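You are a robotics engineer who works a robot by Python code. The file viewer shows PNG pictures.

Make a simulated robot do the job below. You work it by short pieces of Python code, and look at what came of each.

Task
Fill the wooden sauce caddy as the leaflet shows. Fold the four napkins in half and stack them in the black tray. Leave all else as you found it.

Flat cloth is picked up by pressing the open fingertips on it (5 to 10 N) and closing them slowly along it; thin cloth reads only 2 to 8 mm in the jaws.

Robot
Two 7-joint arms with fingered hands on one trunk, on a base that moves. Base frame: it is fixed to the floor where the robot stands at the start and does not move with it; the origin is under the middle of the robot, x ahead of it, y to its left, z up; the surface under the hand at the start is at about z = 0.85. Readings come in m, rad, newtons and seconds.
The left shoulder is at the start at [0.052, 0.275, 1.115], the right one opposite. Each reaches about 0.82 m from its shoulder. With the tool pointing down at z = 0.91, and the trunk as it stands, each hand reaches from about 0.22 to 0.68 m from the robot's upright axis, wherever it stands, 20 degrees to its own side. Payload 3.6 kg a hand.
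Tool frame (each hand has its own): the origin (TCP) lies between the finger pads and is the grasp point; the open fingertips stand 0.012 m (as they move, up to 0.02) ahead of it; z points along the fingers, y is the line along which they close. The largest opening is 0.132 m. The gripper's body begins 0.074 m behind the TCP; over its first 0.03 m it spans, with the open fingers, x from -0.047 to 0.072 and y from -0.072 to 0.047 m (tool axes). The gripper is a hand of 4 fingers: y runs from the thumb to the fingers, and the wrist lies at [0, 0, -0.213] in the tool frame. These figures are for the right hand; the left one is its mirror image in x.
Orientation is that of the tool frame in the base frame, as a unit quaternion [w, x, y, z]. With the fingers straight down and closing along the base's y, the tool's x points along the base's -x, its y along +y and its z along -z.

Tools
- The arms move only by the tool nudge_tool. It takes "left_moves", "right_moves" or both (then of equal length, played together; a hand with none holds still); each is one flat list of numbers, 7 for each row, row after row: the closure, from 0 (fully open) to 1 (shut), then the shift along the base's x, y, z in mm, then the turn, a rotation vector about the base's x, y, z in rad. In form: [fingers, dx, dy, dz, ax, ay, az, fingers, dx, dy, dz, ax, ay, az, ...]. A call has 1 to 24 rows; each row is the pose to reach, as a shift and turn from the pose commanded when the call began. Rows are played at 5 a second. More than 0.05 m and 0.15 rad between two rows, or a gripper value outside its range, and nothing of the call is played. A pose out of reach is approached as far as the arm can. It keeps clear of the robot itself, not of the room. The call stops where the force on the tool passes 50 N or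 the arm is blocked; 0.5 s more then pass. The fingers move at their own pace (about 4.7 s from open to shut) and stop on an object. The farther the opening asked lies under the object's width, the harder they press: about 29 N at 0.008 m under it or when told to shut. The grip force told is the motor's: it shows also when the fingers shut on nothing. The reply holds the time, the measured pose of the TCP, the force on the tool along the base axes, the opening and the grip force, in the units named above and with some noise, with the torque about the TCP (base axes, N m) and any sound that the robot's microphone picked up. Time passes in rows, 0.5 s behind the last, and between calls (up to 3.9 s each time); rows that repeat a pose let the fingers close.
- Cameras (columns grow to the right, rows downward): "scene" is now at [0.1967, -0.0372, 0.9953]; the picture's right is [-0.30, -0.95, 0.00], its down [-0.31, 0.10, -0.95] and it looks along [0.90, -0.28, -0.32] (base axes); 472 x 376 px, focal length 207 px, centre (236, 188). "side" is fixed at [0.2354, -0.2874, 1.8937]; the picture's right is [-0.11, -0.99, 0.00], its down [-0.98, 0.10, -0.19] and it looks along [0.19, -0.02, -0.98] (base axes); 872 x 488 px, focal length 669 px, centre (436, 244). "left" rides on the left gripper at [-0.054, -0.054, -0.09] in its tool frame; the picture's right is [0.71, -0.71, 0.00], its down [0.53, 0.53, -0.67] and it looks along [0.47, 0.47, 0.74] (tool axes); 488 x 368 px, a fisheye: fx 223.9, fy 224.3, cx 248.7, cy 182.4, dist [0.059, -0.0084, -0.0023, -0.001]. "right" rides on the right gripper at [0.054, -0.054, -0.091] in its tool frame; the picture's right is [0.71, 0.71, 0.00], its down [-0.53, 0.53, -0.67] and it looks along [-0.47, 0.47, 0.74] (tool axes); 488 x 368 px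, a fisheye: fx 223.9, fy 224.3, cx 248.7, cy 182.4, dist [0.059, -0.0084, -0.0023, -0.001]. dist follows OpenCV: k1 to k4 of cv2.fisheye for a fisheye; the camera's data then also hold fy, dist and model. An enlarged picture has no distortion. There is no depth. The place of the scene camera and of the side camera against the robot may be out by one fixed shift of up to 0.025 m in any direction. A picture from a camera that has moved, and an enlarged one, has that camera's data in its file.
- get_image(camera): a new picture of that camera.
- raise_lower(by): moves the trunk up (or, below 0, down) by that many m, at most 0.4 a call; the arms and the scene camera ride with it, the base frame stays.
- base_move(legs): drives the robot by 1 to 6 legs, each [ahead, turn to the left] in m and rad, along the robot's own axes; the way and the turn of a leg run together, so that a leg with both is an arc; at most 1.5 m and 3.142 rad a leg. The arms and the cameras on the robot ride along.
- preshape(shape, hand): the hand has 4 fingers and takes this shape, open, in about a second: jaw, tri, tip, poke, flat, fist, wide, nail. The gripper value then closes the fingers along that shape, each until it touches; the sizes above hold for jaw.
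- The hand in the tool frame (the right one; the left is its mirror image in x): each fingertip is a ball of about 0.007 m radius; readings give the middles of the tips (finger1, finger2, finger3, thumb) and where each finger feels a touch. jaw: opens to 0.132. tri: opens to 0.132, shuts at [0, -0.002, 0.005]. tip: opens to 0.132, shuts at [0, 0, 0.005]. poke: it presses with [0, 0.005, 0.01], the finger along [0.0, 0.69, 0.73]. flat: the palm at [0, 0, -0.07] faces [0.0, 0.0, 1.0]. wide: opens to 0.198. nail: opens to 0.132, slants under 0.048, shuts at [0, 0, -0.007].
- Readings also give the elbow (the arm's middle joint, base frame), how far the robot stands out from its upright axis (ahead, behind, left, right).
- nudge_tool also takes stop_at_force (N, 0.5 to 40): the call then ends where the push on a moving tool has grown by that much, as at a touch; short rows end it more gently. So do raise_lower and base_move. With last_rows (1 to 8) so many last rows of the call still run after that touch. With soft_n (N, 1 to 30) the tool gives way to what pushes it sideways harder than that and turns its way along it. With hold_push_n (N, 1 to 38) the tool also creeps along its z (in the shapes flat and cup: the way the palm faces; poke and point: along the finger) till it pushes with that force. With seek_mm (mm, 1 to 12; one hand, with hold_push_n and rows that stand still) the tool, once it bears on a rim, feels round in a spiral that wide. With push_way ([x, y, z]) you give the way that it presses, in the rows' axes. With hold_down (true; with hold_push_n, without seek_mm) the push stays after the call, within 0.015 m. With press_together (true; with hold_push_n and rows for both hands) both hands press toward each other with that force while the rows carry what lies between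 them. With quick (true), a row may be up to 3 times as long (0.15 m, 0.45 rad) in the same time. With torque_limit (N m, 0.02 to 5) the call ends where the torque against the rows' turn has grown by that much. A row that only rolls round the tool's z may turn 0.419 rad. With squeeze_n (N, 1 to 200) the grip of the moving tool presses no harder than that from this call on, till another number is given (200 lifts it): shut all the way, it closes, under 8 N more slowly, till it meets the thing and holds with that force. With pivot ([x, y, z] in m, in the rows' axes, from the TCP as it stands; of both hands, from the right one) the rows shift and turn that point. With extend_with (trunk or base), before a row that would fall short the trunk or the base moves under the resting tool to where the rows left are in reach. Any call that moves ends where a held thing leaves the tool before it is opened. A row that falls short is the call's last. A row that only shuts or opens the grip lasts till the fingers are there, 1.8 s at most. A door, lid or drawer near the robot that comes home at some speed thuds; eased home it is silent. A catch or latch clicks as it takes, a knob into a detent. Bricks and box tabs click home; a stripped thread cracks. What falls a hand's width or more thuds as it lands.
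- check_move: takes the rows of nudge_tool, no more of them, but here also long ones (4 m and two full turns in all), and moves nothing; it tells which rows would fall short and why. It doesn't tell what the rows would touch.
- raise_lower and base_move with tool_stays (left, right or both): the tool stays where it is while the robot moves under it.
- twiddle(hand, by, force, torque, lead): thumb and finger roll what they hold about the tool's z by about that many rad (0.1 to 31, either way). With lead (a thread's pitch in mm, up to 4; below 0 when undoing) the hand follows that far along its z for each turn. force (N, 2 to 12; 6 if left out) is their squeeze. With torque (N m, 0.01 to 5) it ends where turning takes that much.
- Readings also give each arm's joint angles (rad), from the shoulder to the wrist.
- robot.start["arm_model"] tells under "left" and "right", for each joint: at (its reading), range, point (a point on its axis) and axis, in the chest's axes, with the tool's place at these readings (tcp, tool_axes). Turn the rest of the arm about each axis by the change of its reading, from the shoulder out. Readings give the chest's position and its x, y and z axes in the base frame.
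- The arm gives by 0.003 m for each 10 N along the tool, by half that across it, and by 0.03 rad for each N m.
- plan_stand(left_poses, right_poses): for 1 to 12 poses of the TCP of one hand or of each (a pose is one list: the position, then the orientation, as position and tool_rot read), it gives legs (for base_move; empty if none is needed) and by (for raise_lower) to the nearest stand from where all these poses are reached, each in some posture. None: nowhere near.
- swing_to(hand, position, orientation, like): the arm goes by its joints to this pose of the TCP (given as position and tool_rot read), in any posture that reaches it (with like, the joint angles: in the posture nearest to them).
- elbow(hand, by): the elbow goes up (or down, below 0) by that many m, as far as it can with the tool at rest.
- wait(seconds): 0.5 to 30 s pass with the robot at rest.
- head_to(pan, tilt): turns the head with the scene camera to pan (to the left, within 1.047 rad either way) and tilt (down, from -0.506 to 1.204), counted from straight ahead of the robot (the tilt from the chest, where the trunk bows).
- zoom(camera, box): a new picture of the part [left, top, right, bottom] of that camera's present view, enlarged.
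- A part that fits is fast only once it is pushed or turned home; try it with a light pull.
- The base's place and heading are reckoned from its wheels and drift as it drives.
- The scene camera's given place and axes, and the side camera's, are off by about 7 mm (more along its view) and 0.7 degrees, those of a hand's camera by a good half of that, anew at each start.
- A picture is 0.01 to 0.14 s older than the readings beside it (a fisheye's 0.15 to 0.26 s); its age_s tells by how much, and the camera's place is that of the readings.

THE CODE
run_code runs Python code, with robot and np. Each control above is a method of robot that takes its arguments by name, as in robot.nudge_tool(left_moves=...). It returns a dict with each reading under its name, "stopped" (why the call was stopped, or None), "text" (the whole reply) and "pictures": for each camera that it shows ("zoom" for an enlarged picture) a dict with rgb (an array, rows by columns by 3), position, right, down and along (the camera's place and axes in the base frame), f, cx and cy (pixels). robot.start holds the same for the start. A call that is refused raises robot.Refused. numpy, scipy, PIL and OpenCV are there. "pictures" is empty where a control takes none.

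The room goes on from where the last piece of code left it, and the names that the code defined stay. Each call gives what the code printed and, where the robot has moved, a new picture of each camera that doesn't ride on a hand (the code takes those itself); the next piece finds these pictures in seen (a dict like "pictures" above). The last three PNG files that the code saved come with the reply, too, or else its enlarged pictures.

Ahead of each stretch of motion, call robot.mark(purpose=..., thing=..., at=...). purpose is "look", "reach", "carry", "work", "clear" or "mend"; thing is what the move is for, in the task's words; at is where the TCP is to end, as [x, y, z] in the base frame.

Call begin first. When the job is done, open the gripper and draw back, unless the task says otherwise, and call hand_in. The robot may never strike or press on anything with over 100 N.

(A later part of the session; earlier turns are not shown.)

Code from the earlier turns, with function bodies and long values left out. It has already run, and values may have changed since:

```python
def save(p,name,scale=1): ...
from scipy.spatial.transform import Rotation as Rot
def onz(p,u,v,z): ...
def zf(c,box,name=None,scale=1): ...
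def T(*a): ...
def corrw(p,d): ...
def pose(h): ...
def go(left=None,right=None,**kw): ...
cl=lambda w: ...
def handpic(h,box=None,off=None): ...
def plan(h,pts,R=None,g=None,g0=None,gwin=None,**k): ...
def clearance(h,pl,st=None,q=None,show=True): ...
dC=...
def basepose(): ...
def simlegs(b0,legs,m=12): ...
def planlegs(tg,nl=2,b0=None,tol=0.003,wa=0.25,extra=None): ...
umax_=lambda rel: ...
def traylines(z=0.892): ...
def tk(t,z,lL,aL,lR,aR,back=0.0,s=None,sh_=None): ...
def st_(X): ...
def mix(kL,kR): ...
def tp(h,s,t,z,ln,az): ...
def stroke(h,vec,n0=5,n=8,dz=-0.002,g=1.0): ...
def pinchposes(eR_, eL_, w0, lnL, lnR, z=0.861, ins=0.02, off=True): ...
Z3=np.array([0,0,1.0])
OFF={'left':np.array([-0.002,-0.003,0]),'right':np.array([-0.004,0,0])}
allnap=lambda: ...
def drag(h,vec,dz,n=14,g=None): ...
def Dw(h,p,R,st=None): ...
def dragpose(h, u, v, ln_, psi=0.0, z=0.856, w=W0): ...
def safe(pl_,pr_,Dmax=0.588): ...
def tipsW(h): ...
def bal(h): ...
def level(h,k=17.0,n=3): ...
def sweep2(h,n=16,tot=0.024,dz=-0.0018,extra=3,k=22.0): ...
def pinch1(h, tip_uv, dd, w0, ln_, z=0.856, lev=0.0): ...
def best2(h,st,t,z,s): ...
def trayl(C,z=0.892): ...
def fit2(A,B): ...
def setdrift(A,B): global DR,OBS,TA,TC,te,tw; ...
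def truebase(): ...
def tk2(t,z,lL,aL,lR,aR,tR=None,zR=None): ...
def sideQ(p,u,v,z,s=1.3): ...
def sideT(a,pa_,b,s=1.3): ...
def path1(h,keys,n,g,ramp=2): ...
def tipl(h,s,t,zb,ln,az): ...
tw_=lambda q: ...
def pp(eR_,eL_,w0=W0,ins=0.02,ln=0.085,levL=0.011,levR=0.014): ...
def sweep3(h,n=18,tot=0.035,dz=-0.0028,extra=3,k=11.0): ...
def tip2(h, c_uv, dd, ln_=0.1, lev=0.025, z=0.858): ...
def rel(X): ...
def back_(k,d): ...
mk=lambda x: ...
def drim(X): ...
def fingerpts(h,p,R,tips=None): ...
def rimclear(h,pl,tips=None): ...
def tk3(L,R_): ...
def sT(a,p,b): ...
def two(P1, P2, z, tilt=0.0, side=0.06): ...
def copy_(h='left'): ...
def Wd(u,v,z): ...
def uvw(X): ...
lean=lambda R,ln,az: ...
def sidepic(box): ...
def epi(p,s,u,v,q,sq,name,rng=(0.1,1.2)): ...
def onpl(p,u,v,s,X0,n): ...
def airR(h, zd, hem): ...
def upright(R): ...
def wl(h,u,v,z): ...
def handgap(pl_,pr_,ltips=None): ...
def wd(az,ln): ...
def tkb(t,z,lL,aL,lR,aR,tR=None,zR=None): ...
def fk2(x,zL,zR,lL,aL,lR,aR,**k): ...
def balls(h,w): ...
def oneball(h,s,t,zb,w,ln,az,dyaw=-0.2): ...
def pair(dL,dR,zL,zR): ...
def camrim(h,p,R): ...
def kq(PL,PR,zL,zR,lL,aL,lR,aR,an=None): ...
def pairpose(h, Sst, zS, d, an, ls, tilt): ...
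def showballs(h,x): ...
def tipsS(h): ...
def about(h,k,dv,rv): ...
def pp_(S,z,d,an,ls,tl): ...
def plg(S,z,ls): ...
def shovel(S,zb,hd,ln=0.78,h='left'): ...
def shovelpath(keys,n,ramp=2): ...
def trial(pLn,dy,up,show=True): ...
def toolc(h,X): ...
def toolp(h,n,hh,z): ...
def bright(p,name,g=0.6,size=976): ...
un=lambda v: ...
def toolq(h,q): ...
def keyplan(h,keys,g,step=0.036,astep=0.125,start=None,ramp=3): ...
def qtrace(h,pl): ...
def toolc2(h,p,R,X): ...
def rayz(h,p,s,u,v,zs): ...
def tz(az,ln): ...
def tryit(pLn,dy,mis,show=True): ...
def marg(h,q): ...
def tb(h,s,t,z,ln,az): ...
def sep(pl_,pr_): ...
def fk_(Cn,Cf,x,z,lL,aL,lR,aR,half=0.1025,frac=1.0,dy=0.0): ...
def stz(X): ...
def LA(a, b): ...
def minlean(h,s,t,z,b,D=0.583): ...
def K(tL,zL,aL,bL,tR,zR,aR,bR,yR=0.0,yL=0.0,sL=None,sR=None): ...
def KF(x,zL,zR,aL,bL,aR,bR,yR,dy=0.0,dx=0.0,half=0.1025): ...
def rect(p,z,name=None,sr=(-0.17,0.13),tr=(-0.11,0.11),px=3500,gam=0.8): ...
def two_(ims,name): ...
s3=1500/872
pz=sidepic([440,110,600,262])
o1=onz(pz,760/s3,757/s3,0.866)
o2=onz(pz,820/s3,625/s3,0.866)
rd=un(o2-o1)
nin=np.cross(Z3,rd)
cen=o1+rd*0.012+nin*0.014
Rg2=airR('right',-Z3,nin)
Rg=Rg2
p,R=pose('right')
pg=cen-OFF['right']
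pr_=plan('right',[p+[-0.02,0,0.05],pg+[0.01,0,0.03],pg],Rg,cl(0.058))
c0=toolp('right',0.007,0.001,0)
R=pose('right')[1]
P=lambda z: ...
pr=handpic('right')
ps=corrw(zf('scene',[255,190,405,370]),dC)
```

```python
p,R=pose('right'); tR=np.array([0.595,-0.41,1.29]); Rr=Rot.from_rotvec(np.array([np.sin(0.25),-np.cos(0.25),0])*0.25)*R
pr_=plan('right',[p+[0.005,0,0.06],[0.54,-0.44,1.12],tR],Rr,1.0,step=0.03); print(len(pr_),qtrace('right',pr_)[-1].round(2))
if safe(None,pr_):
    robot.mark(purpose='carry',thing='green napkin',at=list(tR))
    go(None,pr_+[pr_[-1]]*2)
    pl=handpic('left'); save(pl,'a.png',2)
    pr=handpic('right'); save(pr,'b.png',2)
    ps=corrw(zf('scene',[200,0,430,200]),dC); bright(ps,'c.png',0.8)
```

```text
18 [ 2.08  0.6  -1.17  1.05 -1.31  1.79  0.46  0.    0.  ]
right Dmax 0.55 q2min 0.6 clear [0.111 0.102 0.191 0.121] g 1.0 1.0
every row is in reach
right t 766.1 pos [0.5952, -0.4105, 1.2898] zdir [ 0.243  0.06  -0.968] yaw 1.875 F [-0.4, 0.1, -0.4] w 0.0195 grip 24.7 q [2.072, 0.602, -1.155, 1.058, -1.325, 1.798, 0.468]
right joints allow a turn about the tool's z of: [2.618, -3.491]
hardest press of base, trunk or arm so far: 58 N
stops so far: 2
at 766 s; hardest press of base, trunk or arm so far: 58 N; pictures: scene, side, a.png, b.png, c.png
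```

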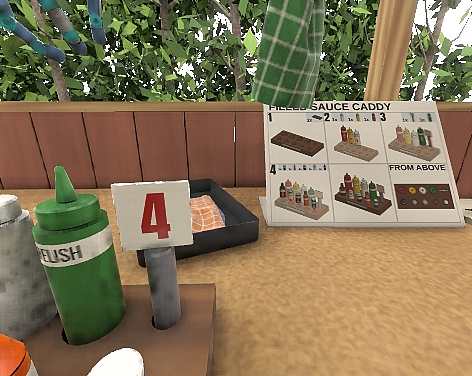

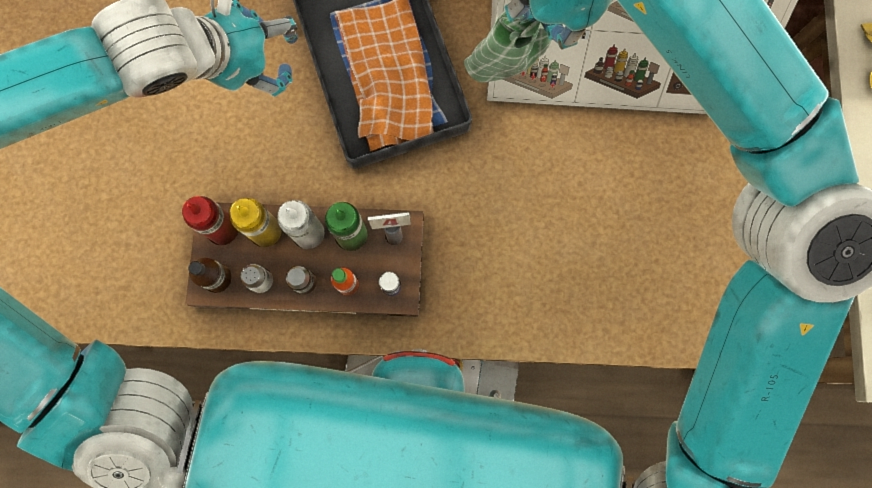

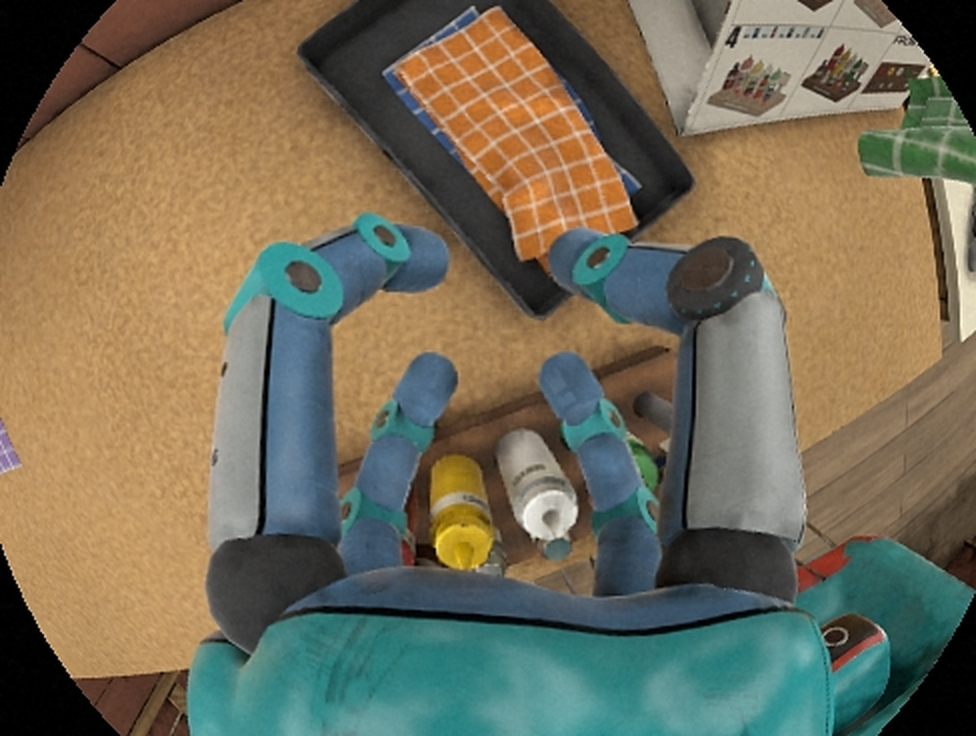

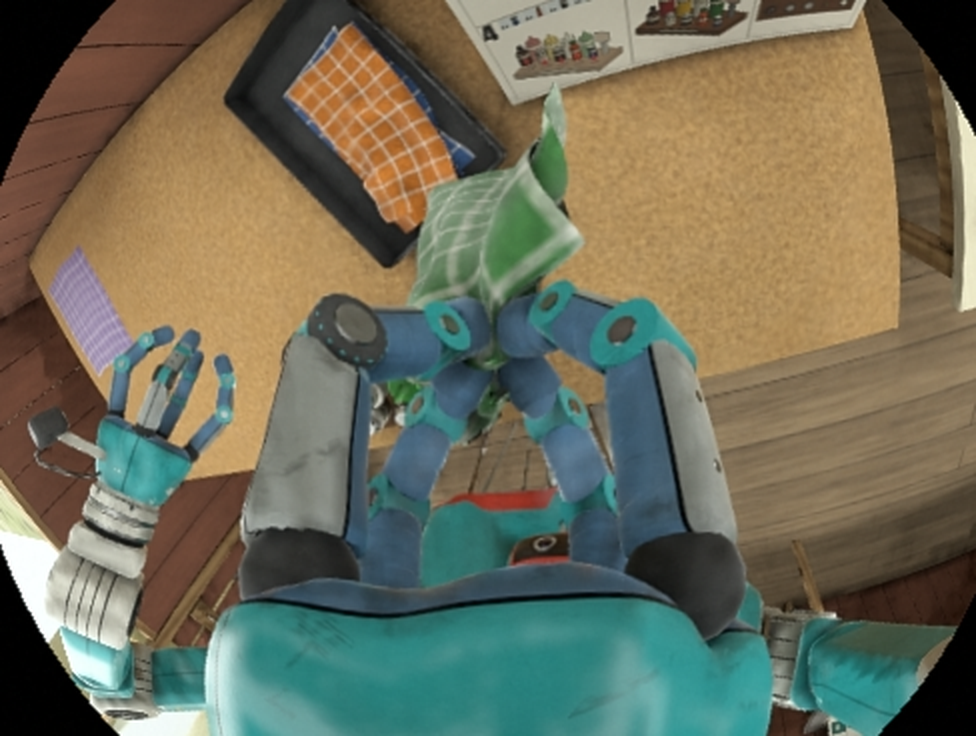

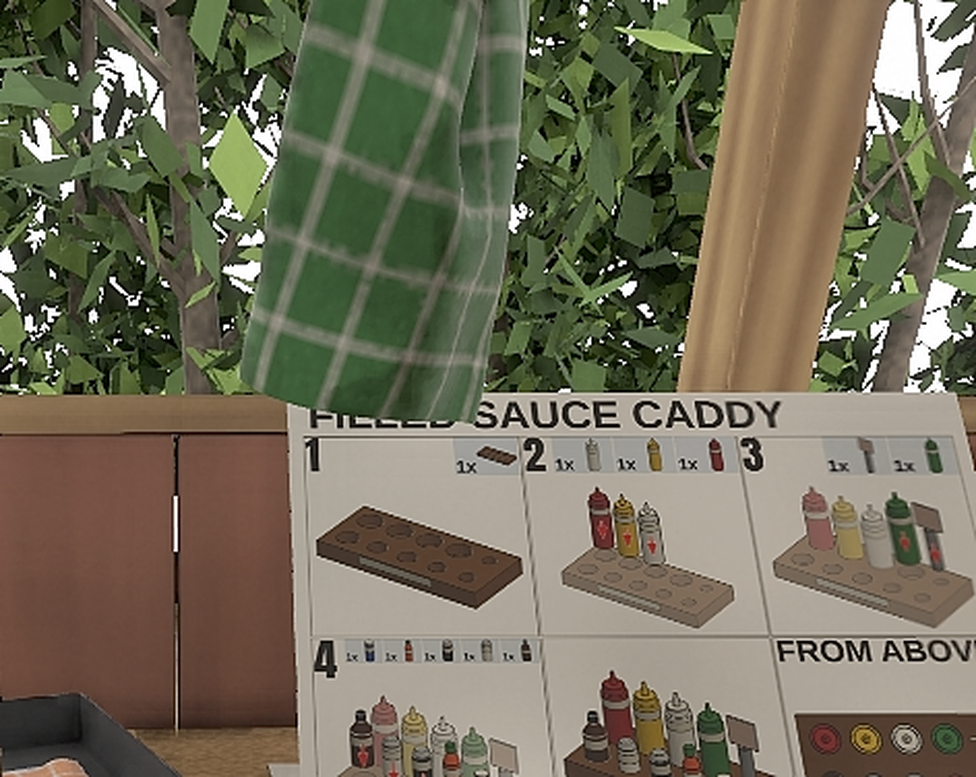

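```python
pl=handpic('left',[405,20,488,110]); bright(pl,'a.png',0.8)
pr=handpic('right',[200,25,320,160]); bright(pr,'b.png',0.8)
pz=sidepic([440,0,600,100]); bright(pz,'c.png',0.8,1300)
```

```text
at 766 s; hardest press of base, trunk or arm so far: 58 N; pictures: a.png, b.png, c.png
```

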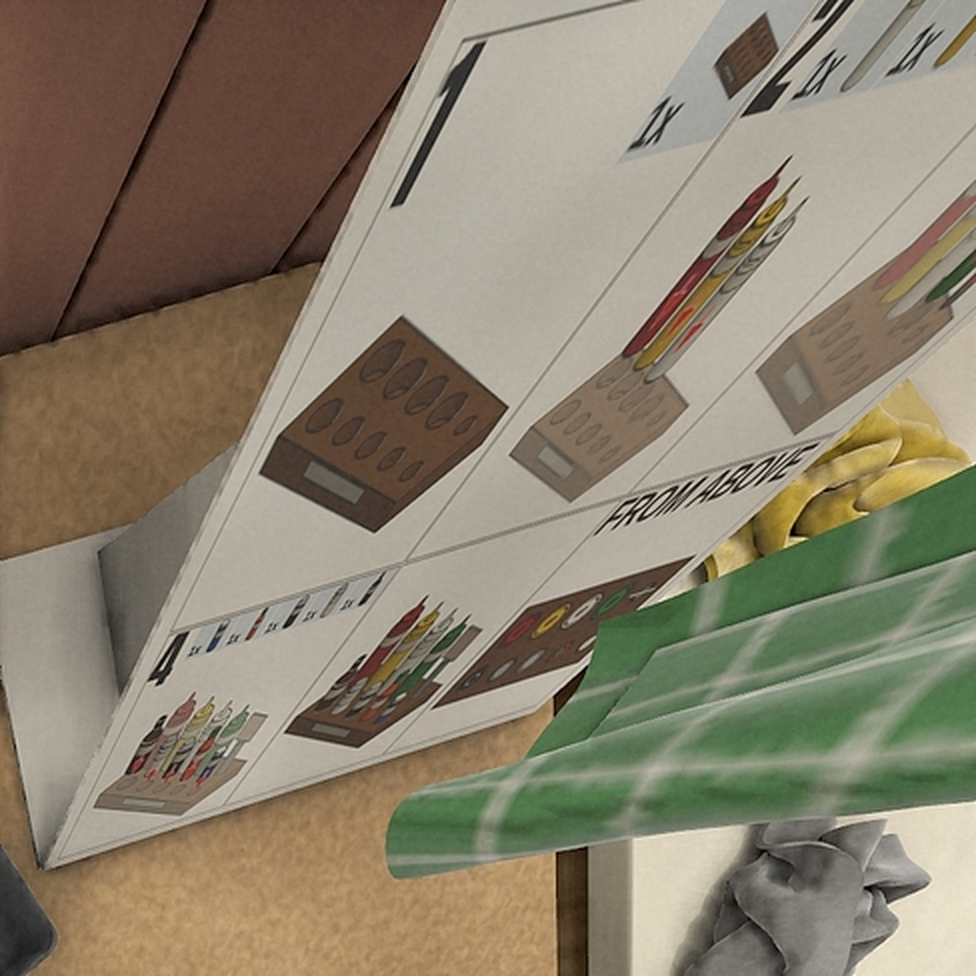

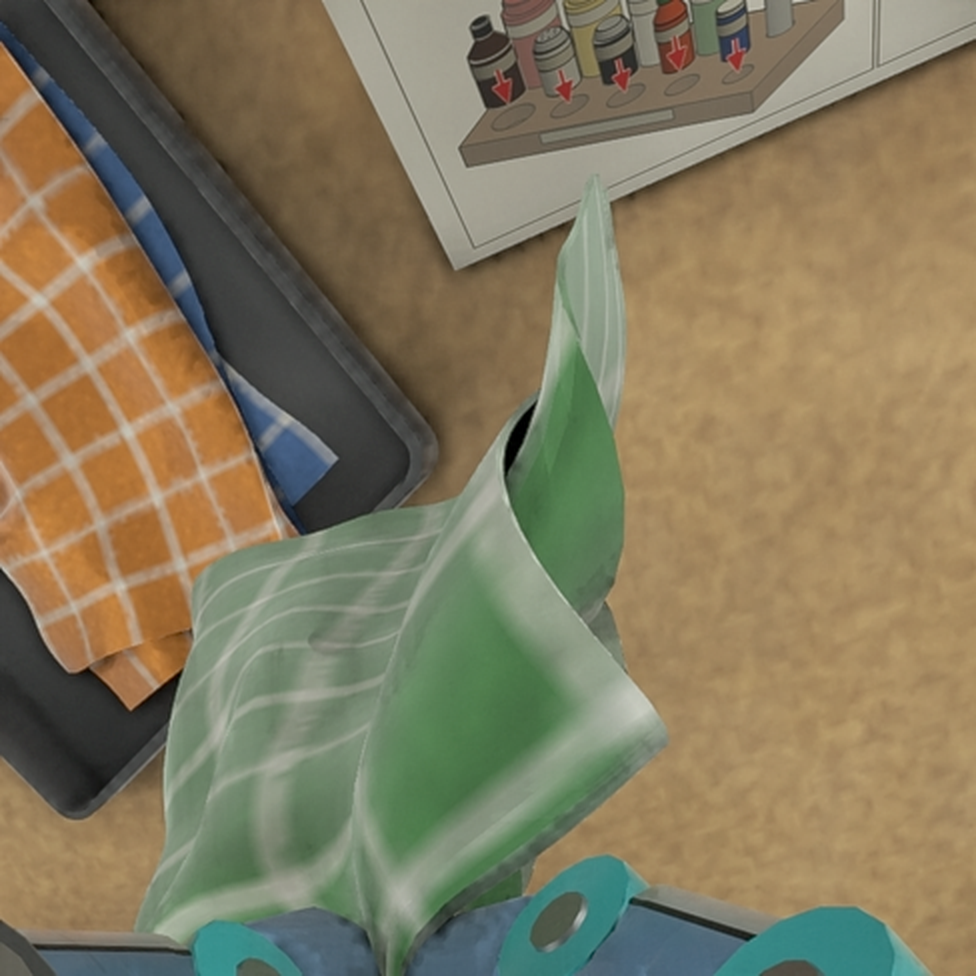

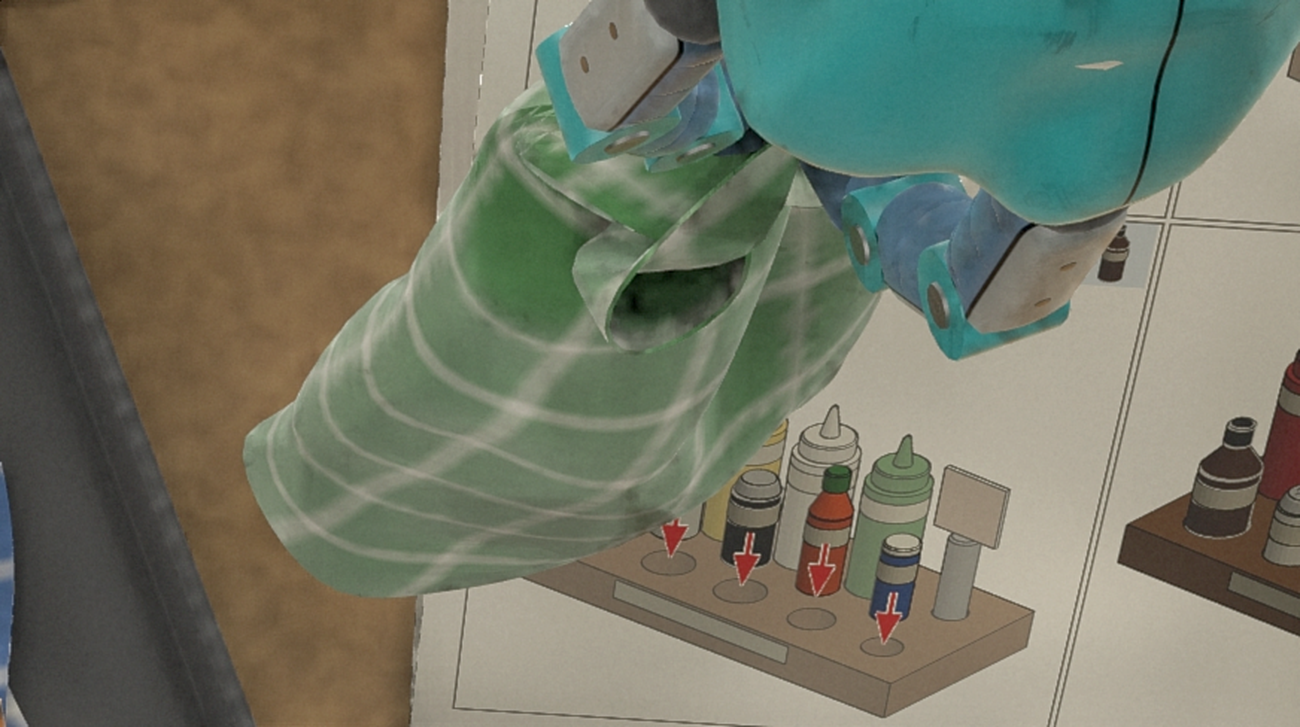

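```python
B1,e=T((pl,2,598,620),(pr,2,596,175)); print(B1.round(3),e); pR,RR=pose('right'); print((B1-pR).round(3))
print(T((pl,2,655,650),(pr,2,505,450)),T((pl,2,700,590),(pr,2,560,255)))
pRn=np.array([0.61,-0.42,1.30]); Ru=upright(RR); Rr=Rot.from_rotvec(np.array([np.sin(0.9),-np.cos(0.9),0])*0.36)*Rot.from_rotvec([0,0,2.25])*Ru
pr_=plan('right',[pRn],Rr,1.0,astep=0.13); print(len(pr_),qtrace('right',pr_)[-1].round(2),Dw('right',pRn,Rr))
Be=pRn+Rot.from_rotvec([0,0,2.25]).apply(B1-pR); print(Be)
for az in(-0.9,-1.2,-1.5):
    zd=tz(az,1.1); Rl=airR('left',zd,Z3); pl_=plan('left',[Be-zd*0.1],Rl,cl(0.045)); f2=pl_+plan('left',[Be],Rl,cl(0.045),start=(Be-zd*0.1,Rl))
    print(az,len(pl_),qtrace('left',pl_)[-1].round(2),qtrace('left',f2)[-1].round(2),np.abs(qtrace('left',f2)[:,5]).min().round(2),clearance('left',f2,show=False)[1].round(3))
```

```text
[ 0.665 -0.449  1.082] [0.3 0.3]
[ 0.07  -0.038 -0.208]
(array([ 0.6394, -0.4168,  1.1103]), array([8.6, 8.6])) (array([ 0.6567, -0.4387,  1.1071]), array([1.6, 1.6]))
20 [ 1.96  0.61 -0.95  0.95 -1.34  1.79 -1.85  0.    0.  ] 0.5615219318511414
[ 0.596  -0.3418  1.0924]
-0.9 12 [ 1.91  1.13 -1.63  2.46 -2.56  0.86  2.43  0.    0.  ] [ 1.8   0.87 -1.66  2.14 -2.67  0.81  2.43  0.    0.  ] 0.51 [0.093 0.087 0.142 0.104]
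-1.2 11 [ 1.83  1.29 -1.66  2.29 -2.26  0.33  1.84  0.    0.  ] [ 1.67  0.97 -1.56  2.04 -2.44  0.42  1.94  0.    0.  ] 0.19 [0.104 0.094 0.175 0.112]
-1.5 11 [ 1.74  1.27 -1.62  2.   -0.56  0.35 -0.06  0.    0.  ] [ 1.75  0.97 -1.71  1.85 -0.6   0.17  0.    0.    0.  ] 0.17 [0.119 0.104 0.211 0.137]
at 766 s; hardest press of base, trunk or arm so far: 58 N; pictures: none, as the robot has not moved
```

```python
pRn=np.array([0.635,-0.44,1.30]); yw=2.6; Rr=Rot.from_rotvec(np.array([np.sin(0.7),-np.cos(0.7),0])*0.38)*Rot.from_rotvec([0,0,yw])*Ru
pr_=plan('right',[pRn],Rr,1.0,astep=0.135); n=len(pr_)
Be=pRn+Rot.from_rotvec([0,0,yw]).apply(B1-pR); zd=tz(-1.0,1.05); Rl=airR('left',zd,Z3); pre=Be-zd*0.11
pl_=plan('left',[pre],Rl,cl(0.045),n=n); print(n,Be,qtrace('right',pr_)[-1].round(2),qtrace('left',pl_)[-1].round(2),handgap(pl_,pr_).min())
if safe(pl_,pr_):
    robot.mark(purpose='reach',thing='corner of the green napkin',at=list(Be))
    go(pl_+[pl_[-1]]*(24-n),pr_+[pr_[-1]]*(24-n))
    pl=handpic('left'); save(pl,'a.png',2)
    pr=handpic('right'); save(pr,'b.png',2)
    ps=corrw(zf('scene',[200,0,430,200]),dC); bright(ps,'c.png',0.8)
```

```text
22 [ 0.595  -0.3714  1.0924] [ 1.97  0.6  -0.98  0.88 -1.4   1.76 -2.29  0.    0.  ] [ 1.98  1.12 -1.65  2.36 -2.4   0.69  2.27  0.    0.  ] 0.182
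left Dmax 0.367 q2min 1.12 clear [0.119 0.108 0.165 0.17 ] g 0.66 0.66
right Dmax 0.569 q2min 0.6 clear [0.346 0.308 0.387 0.42 ] g 1.0 1.0
every row is in reach
left t 771.1 pos [0.543, -0.2913, 1.1469] zdir [ 0.467 -0.731 -0.498] yaw 1.676 F [-0.6, 0.4, 0.0] w 0.044 grip 0.1 q [2.0, 1.119, -1.669, 2.358, -2.388, 0.686, 2.279]
right t 771.1 pos [0.6354, -0.4399, 1.2992] zdir [ 0.281  0.233 -0.931] yaw -1.844 F [-0.4, 0.1, -0.5] w 0.0194 grip 24.9 q [1.981, 0.593, -0.983, 0.864, -1.405, 1.766, -2.3]
left joints allow a turn about the tool's z of: [5.934, -2.094]
right joints allow a turn about the tool's z of: [5.411, -0.698]
hardest press of base, trunk or arm so far: 58 N
stops so far: 2
at 771 s; hardest press of base, trunk or arm so far: 58 N; pictures: scene, side, a.png, b.png, c.png
```

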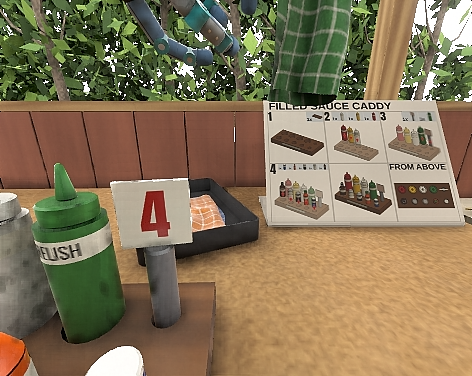

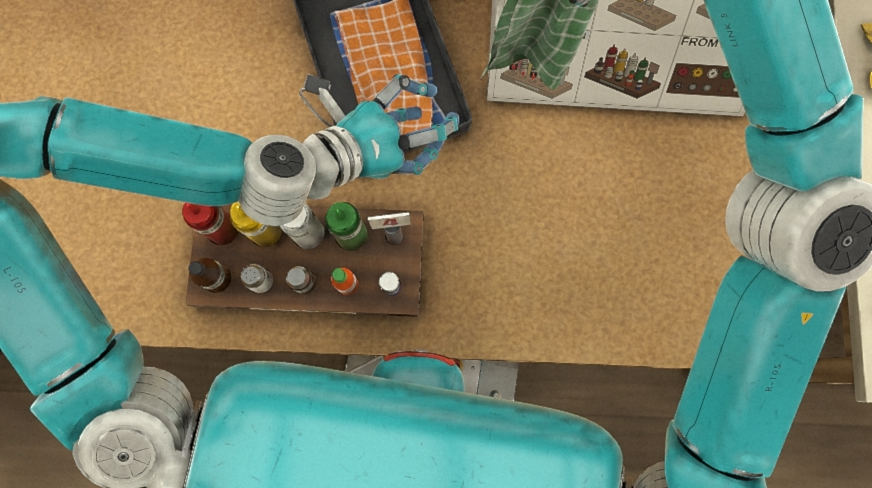

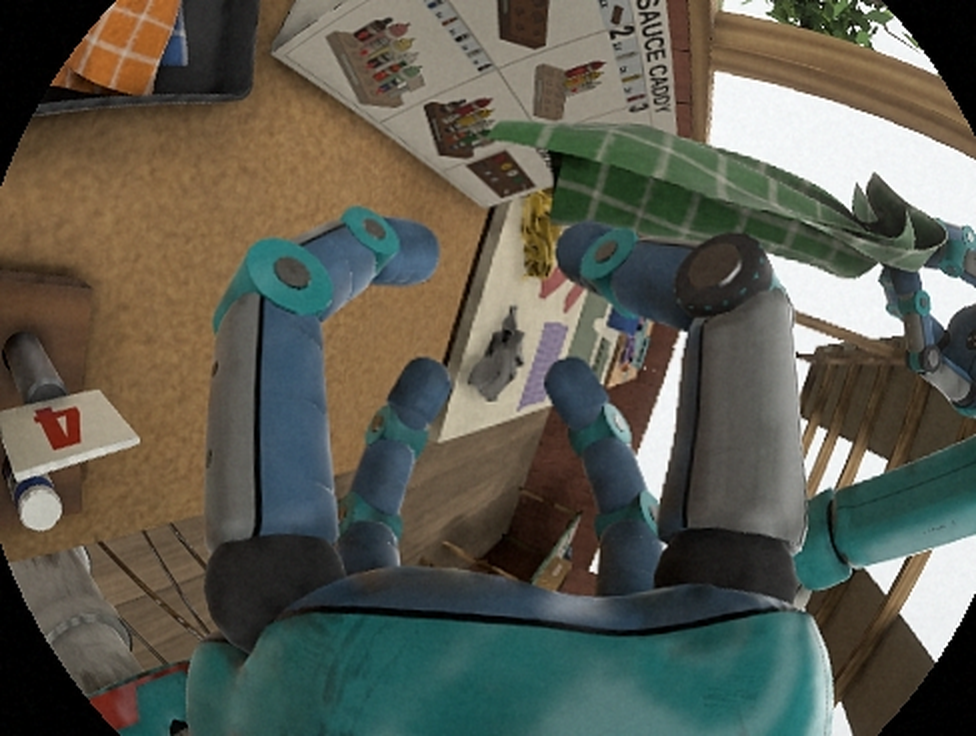

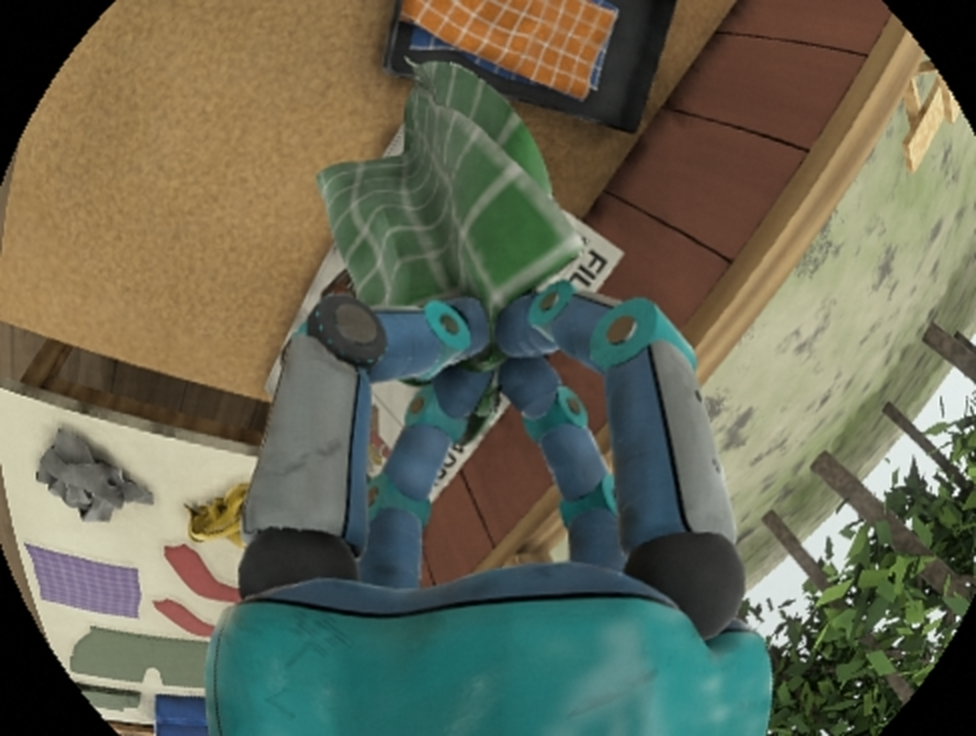

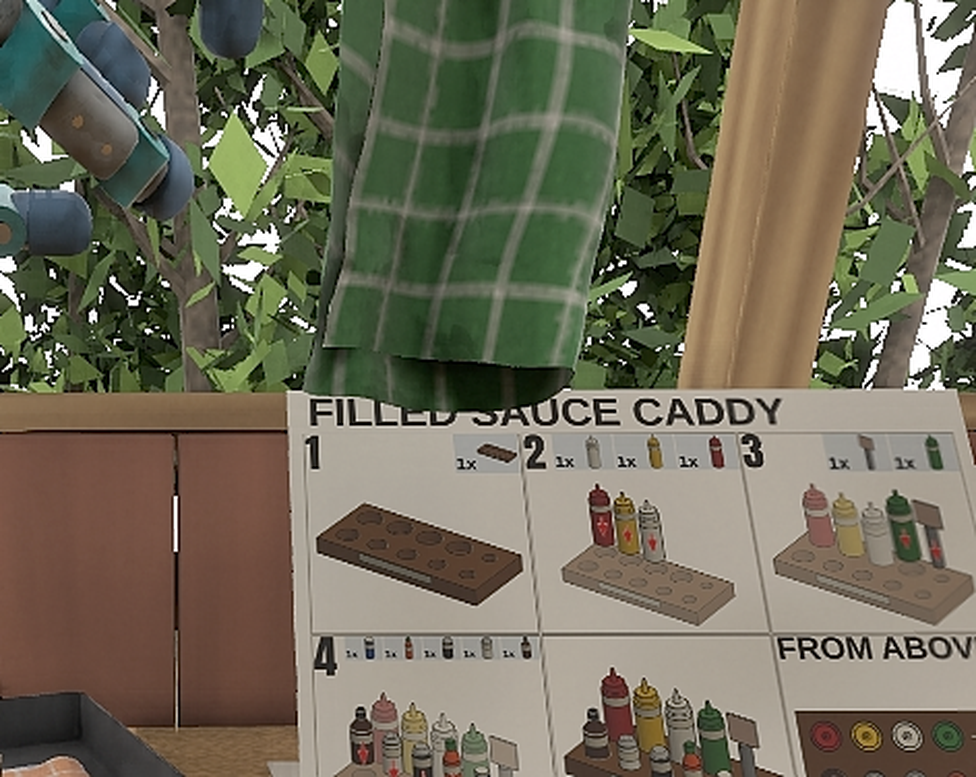

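```python
pl=handpic('left',[225,35,335,130]); bright(pl,'a.png',0.7)
ps=corrw(zf('scene',[255,45,345,115]),dC); bright(ps,'b.png',0.7)
pz=sidepic([470,10,590,100]); bright(pz,'c.png',0.8,1300)
```

```text
at 771 s; hardest press of base, trunk or arm so far: 58 N; pictures: a.png, b.png, c.png
```

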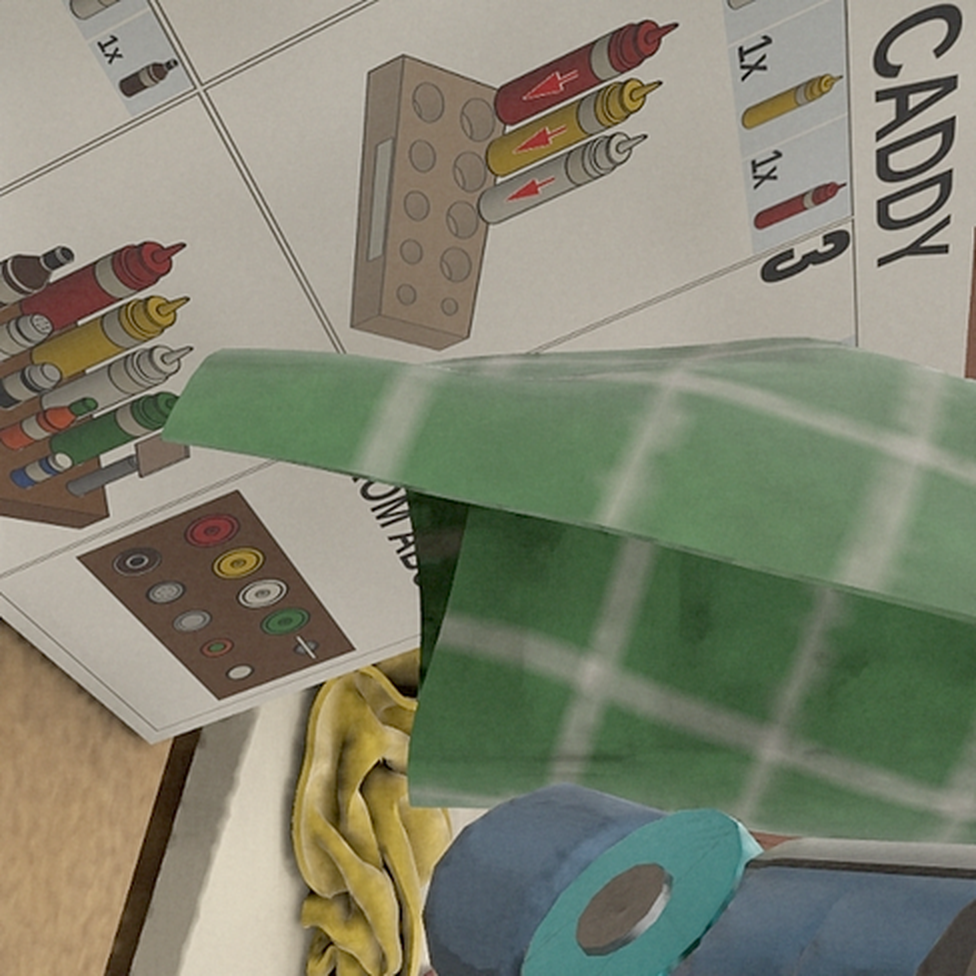

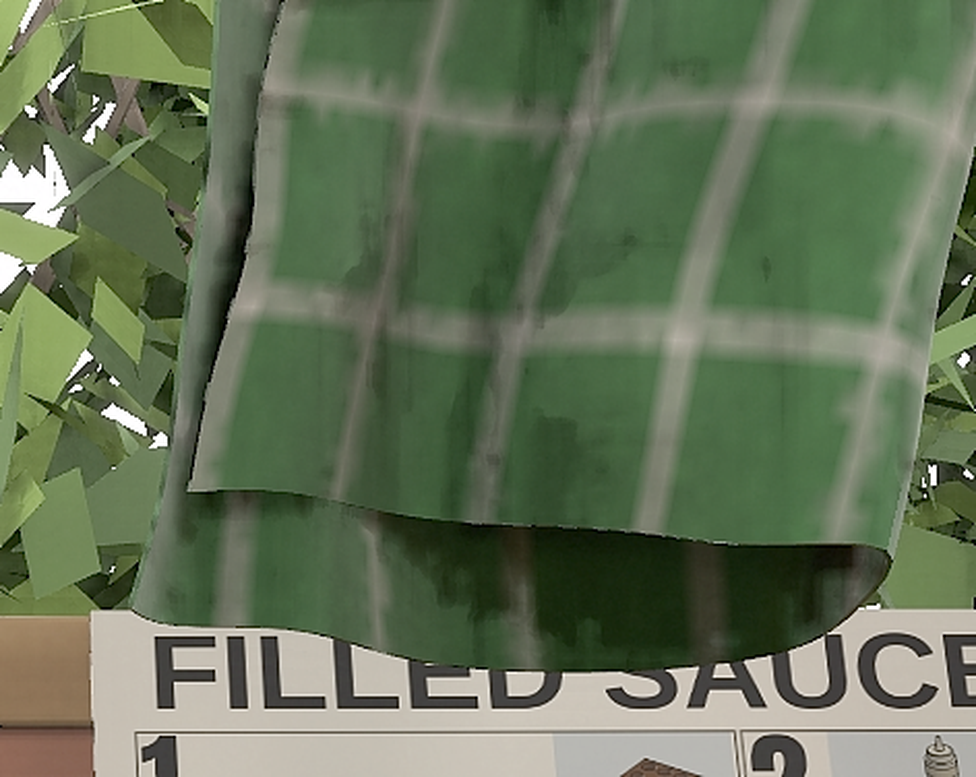

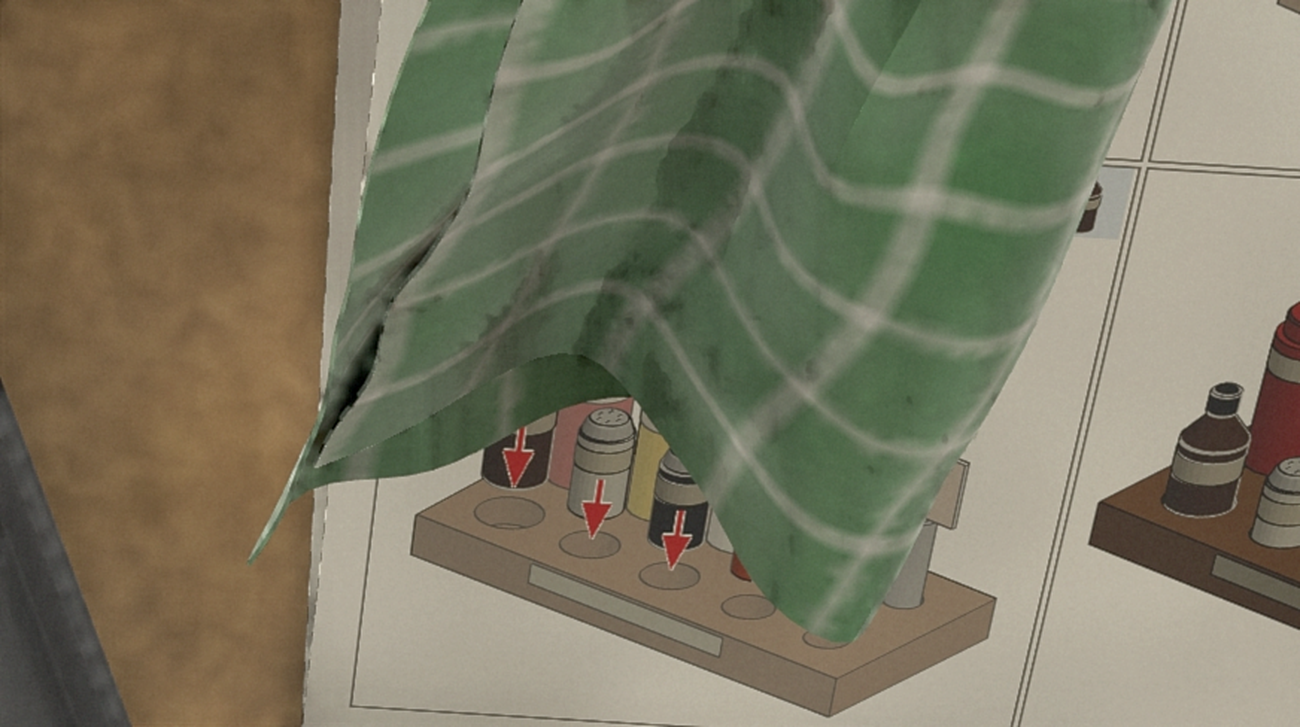

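```python
pRn=np.array([0.565,-0.42,1.285]); yw=1.8; la=1.65; Rr=Rot.from_rotvec(np.array([np.sin(la),-np.cos(la),0])*0.38)*Rot.from_rotvec([0,0,yw])*Ru
pr_=plan('right',[pRn],Rr,1.0,astep=0.1); Be=pRn+Rot.from_rotvec([0,0,yw]).apply(B1-pR)+[0,0.01,0.005]; zd=tz(-1.8,1.05); Rl=airR('left',zd,Z3); pre=Be-zd*0.12
pl_=plan('left',[pre],Rl,cl(0.045),astep=0.1); n=max(len(pl_),len(pr_))
pl_=plan('left',[pre],Rl,cl(0.045),n=n); pr_=plan('right',[pRn],Rr,1.0,n=n)
print(n,Be,qtrace('right',pr_)[-1].round(2),qtrace('left',pl_)[::2].round(2),handgap(pl_,pr_).min()); ok=safe(pl_,pr_)
```

```text
12 [ 0.5864 -0.3335  1.0824] [ 1.91  0.63 -0.94  0.97 -1.12  1.91 -1.32  0.    0.  ] [[ 1.99  1.13 -1.68  2.35 -2.39  0.64  2.25  0.    0.  ]
 [ 2.02  1.2  -1.78  2.29 -2.3   0.41  2.05  0.    0.  ]
 [ 2.27  1.16 -2.17  2.16 -2.1  -0.03  1.78  0.    0.  ]
 [ 2.41  1.03 -2.47  2.   -2.24 -0.44  1.86  0.    0.  ]
 [ 2.36  0.99 -2.52  1.82 -2.42 -0.71  1.94  0.    0.  ]
 [ 2.3   0.95 -2.52  1.68 -2.51 -0.9   1.95  0.    0.  ]] 0.175
left Dmax 0.448 q2min 0.94 clear [0.118 0.108 0.167 0.166] g 0.66 0.66
right Dmax 0.571 q2min 0.58 clear [0.351 0.303 0.387 0.416] g 1.0 1.0
every row is in reach
at 771 s; hardest press of base, trunk or arm so far: 58 N; pictures: scene, side
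```

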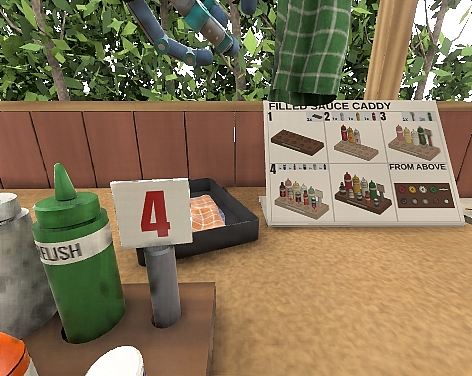

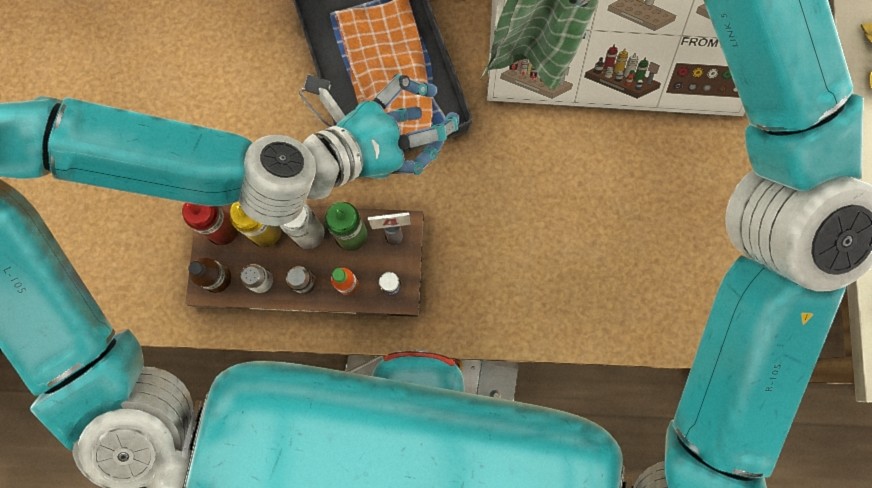

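```python
zm_=tz(-1.35,0.62); zd=tz(-1.75,0.9); Rl=airR('left',zd,Z3); pre=Be-zd*0.12
pl_=keyplan('left',[((pose('left')[0]+pre)/2+[0,0.01,0.01],airR('left',zm_,tz(-1.35,2.1))),(pre,Rl)],cl(0.045),astep=0.12); n=len(pl_); pr_=plan('right',[pRn],Rr,1.0,n=n)
print(n,qtrace('left',pl_)[::2].round(2),handgap(pl_,pr_).min())
if safe(pl_,pr_) and qtrace('left',pl_)[:,5].min()>0.25:
    go(pl_+[pl_[-1]]*2,pr_+[pr_[-1]]*2)
    pl=handpic('left'); save(pl,'a.png',2)
    pr=handpic('right'); save(pr,'b.png',2)
    ps=corrw(zf('scene',[190,20,350,150]),dC); bright(ps,'c.png',0.8)
```

```text
12 [[ 2.03  1.12 -1.7   2.34 -2.32  0.65  2.22  0.    0.  ]
 [ 2.24  1.11 -1.88  2.23 -1.86  0.49  1.82  0.    0.  ]
 [ 2.25  1.11 -1.86  2.04 -1.17  0.61  1.06  0.    0.  ]
 [ 2.07  1.13 -1.7   1.87 -0.9   0.81  0.57  0.    0.  ]
 [ 1.88  1.16 -1.56  1.77 -0.74  0.86  0.18  0.    0.  ]
 [ 1.74  1.17 -1.45  1.71 -0.63  0.88 -0.07  0.    0.  ]] 0.16
left Dmax 0.441 q2min 1.1 clear [0.122 0.11  0.17  0.176] g 0.66 0.66
right Dmax 0.571 q2min 0.58 clear [0.351 0.303 0.387 0.416] g 1.0 1.0
every row is in reach
left t 774.2 pos [0.6038, -0.2404, 1.1572] zdir [-0.135 -0.773 -0.62 ] yaw 0.843 F [-0.2, 0.3, 0.2] w 0.044 grip 0.0 q [1.693, 1.171, -1.407, 1.703, -0.627, 0.892, -0.096]
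right t 774.2 pos [0.5654, -0.4201, 1.2852] zdir [-0.025  0.366 -0.93 ] yaw -2.576 F [-0.3, 0.0, -0.5] w 0.0194 grip 24.9 q [1.953, 0.658, -1.033, 0.974, -1.047, 1.873, -1.342]
left joints allow a turn about the tool's z of: [3.142, -4.014]
right joints allow a turn about the tool's z of: [4.887, -1.745]
hardest press of base, trunk or arm so far: 58 N
stops so far: 2
at 775 s; hardest press of base, trunk or arm so far: 58 N; pictures: scene, side, a.png, b.png, c.png
```

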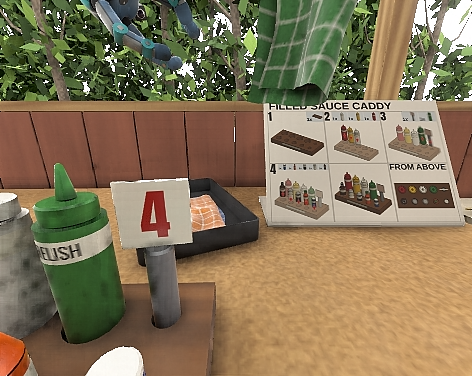

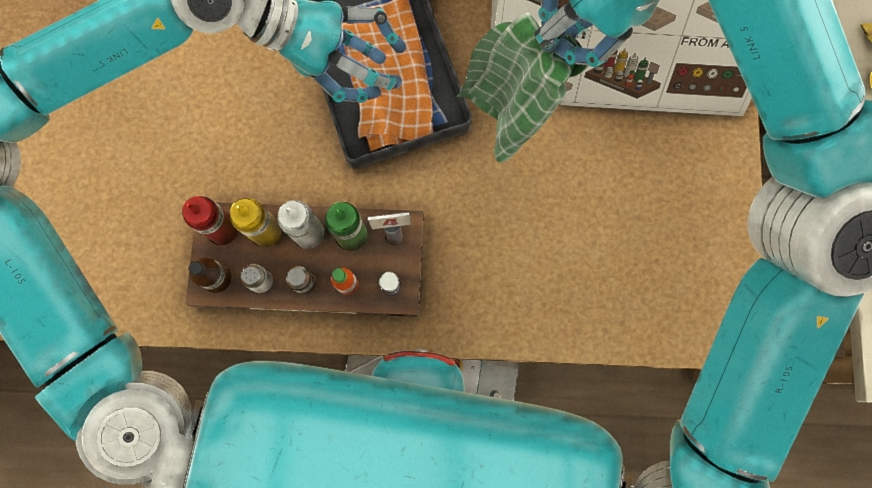

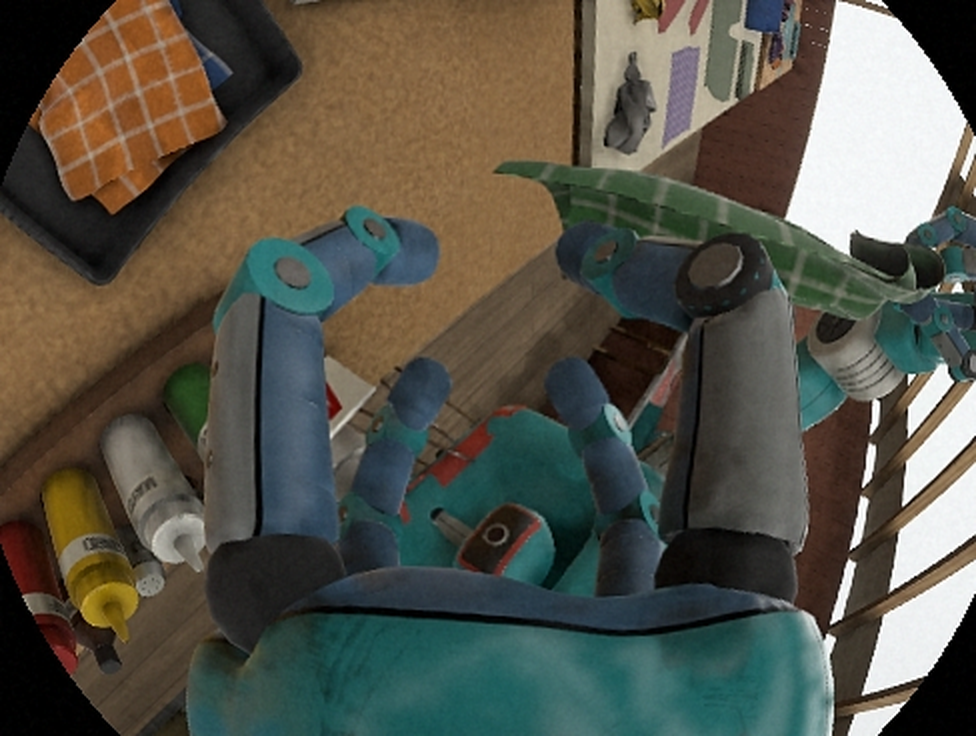

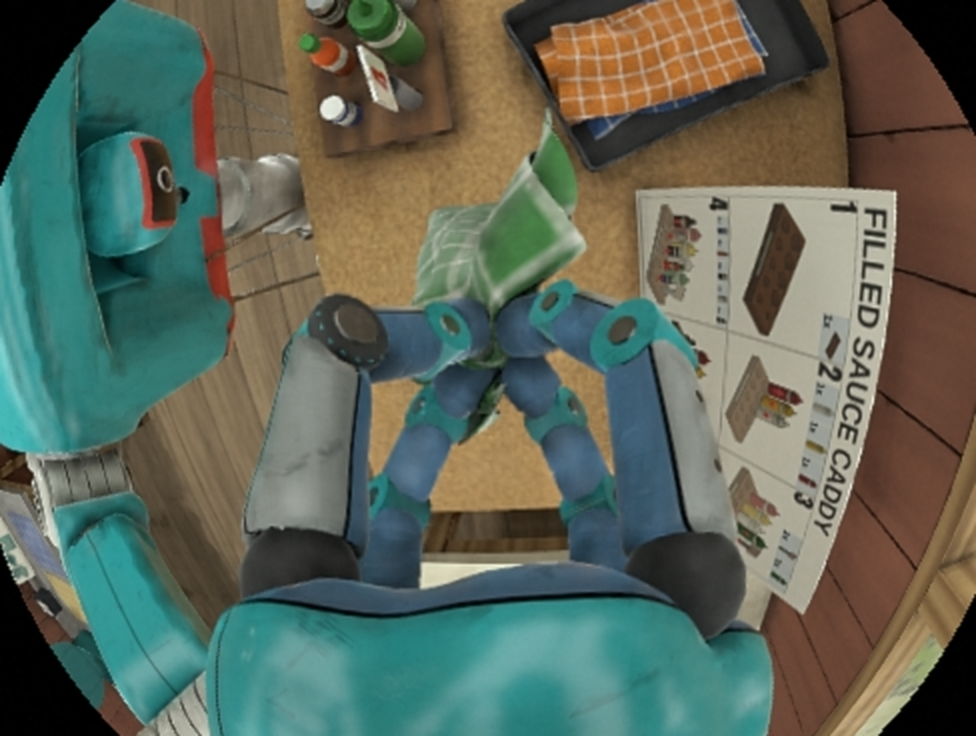

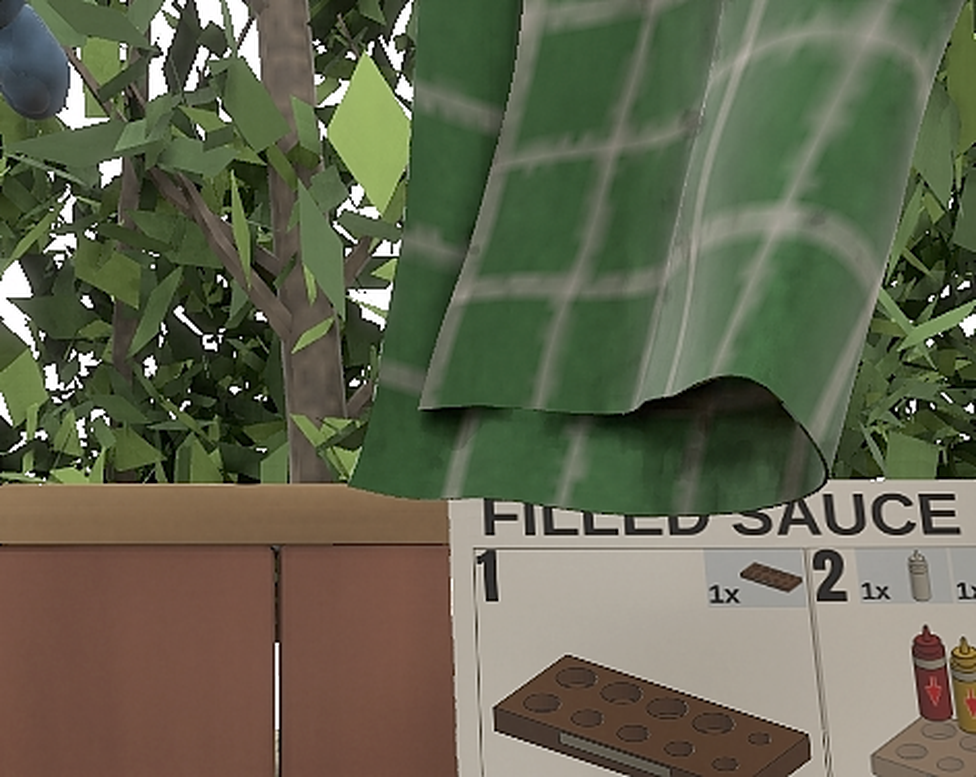

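```python
plz=handpic('left',[235,55,335,135]); bright(plz,'a.png',0.7)
pz=sidepic([445,30,565,120]); bright(pz,'b.png',0.8,1300)
ps=corrw(zf('scene',[240,50,320,115]),dC); bright(ps,'c.png',0.7)
```

```text
at 775 s; hardest press of base, trunk or arm so far: 58 N; pictures: a.png, b.png, c.png
```

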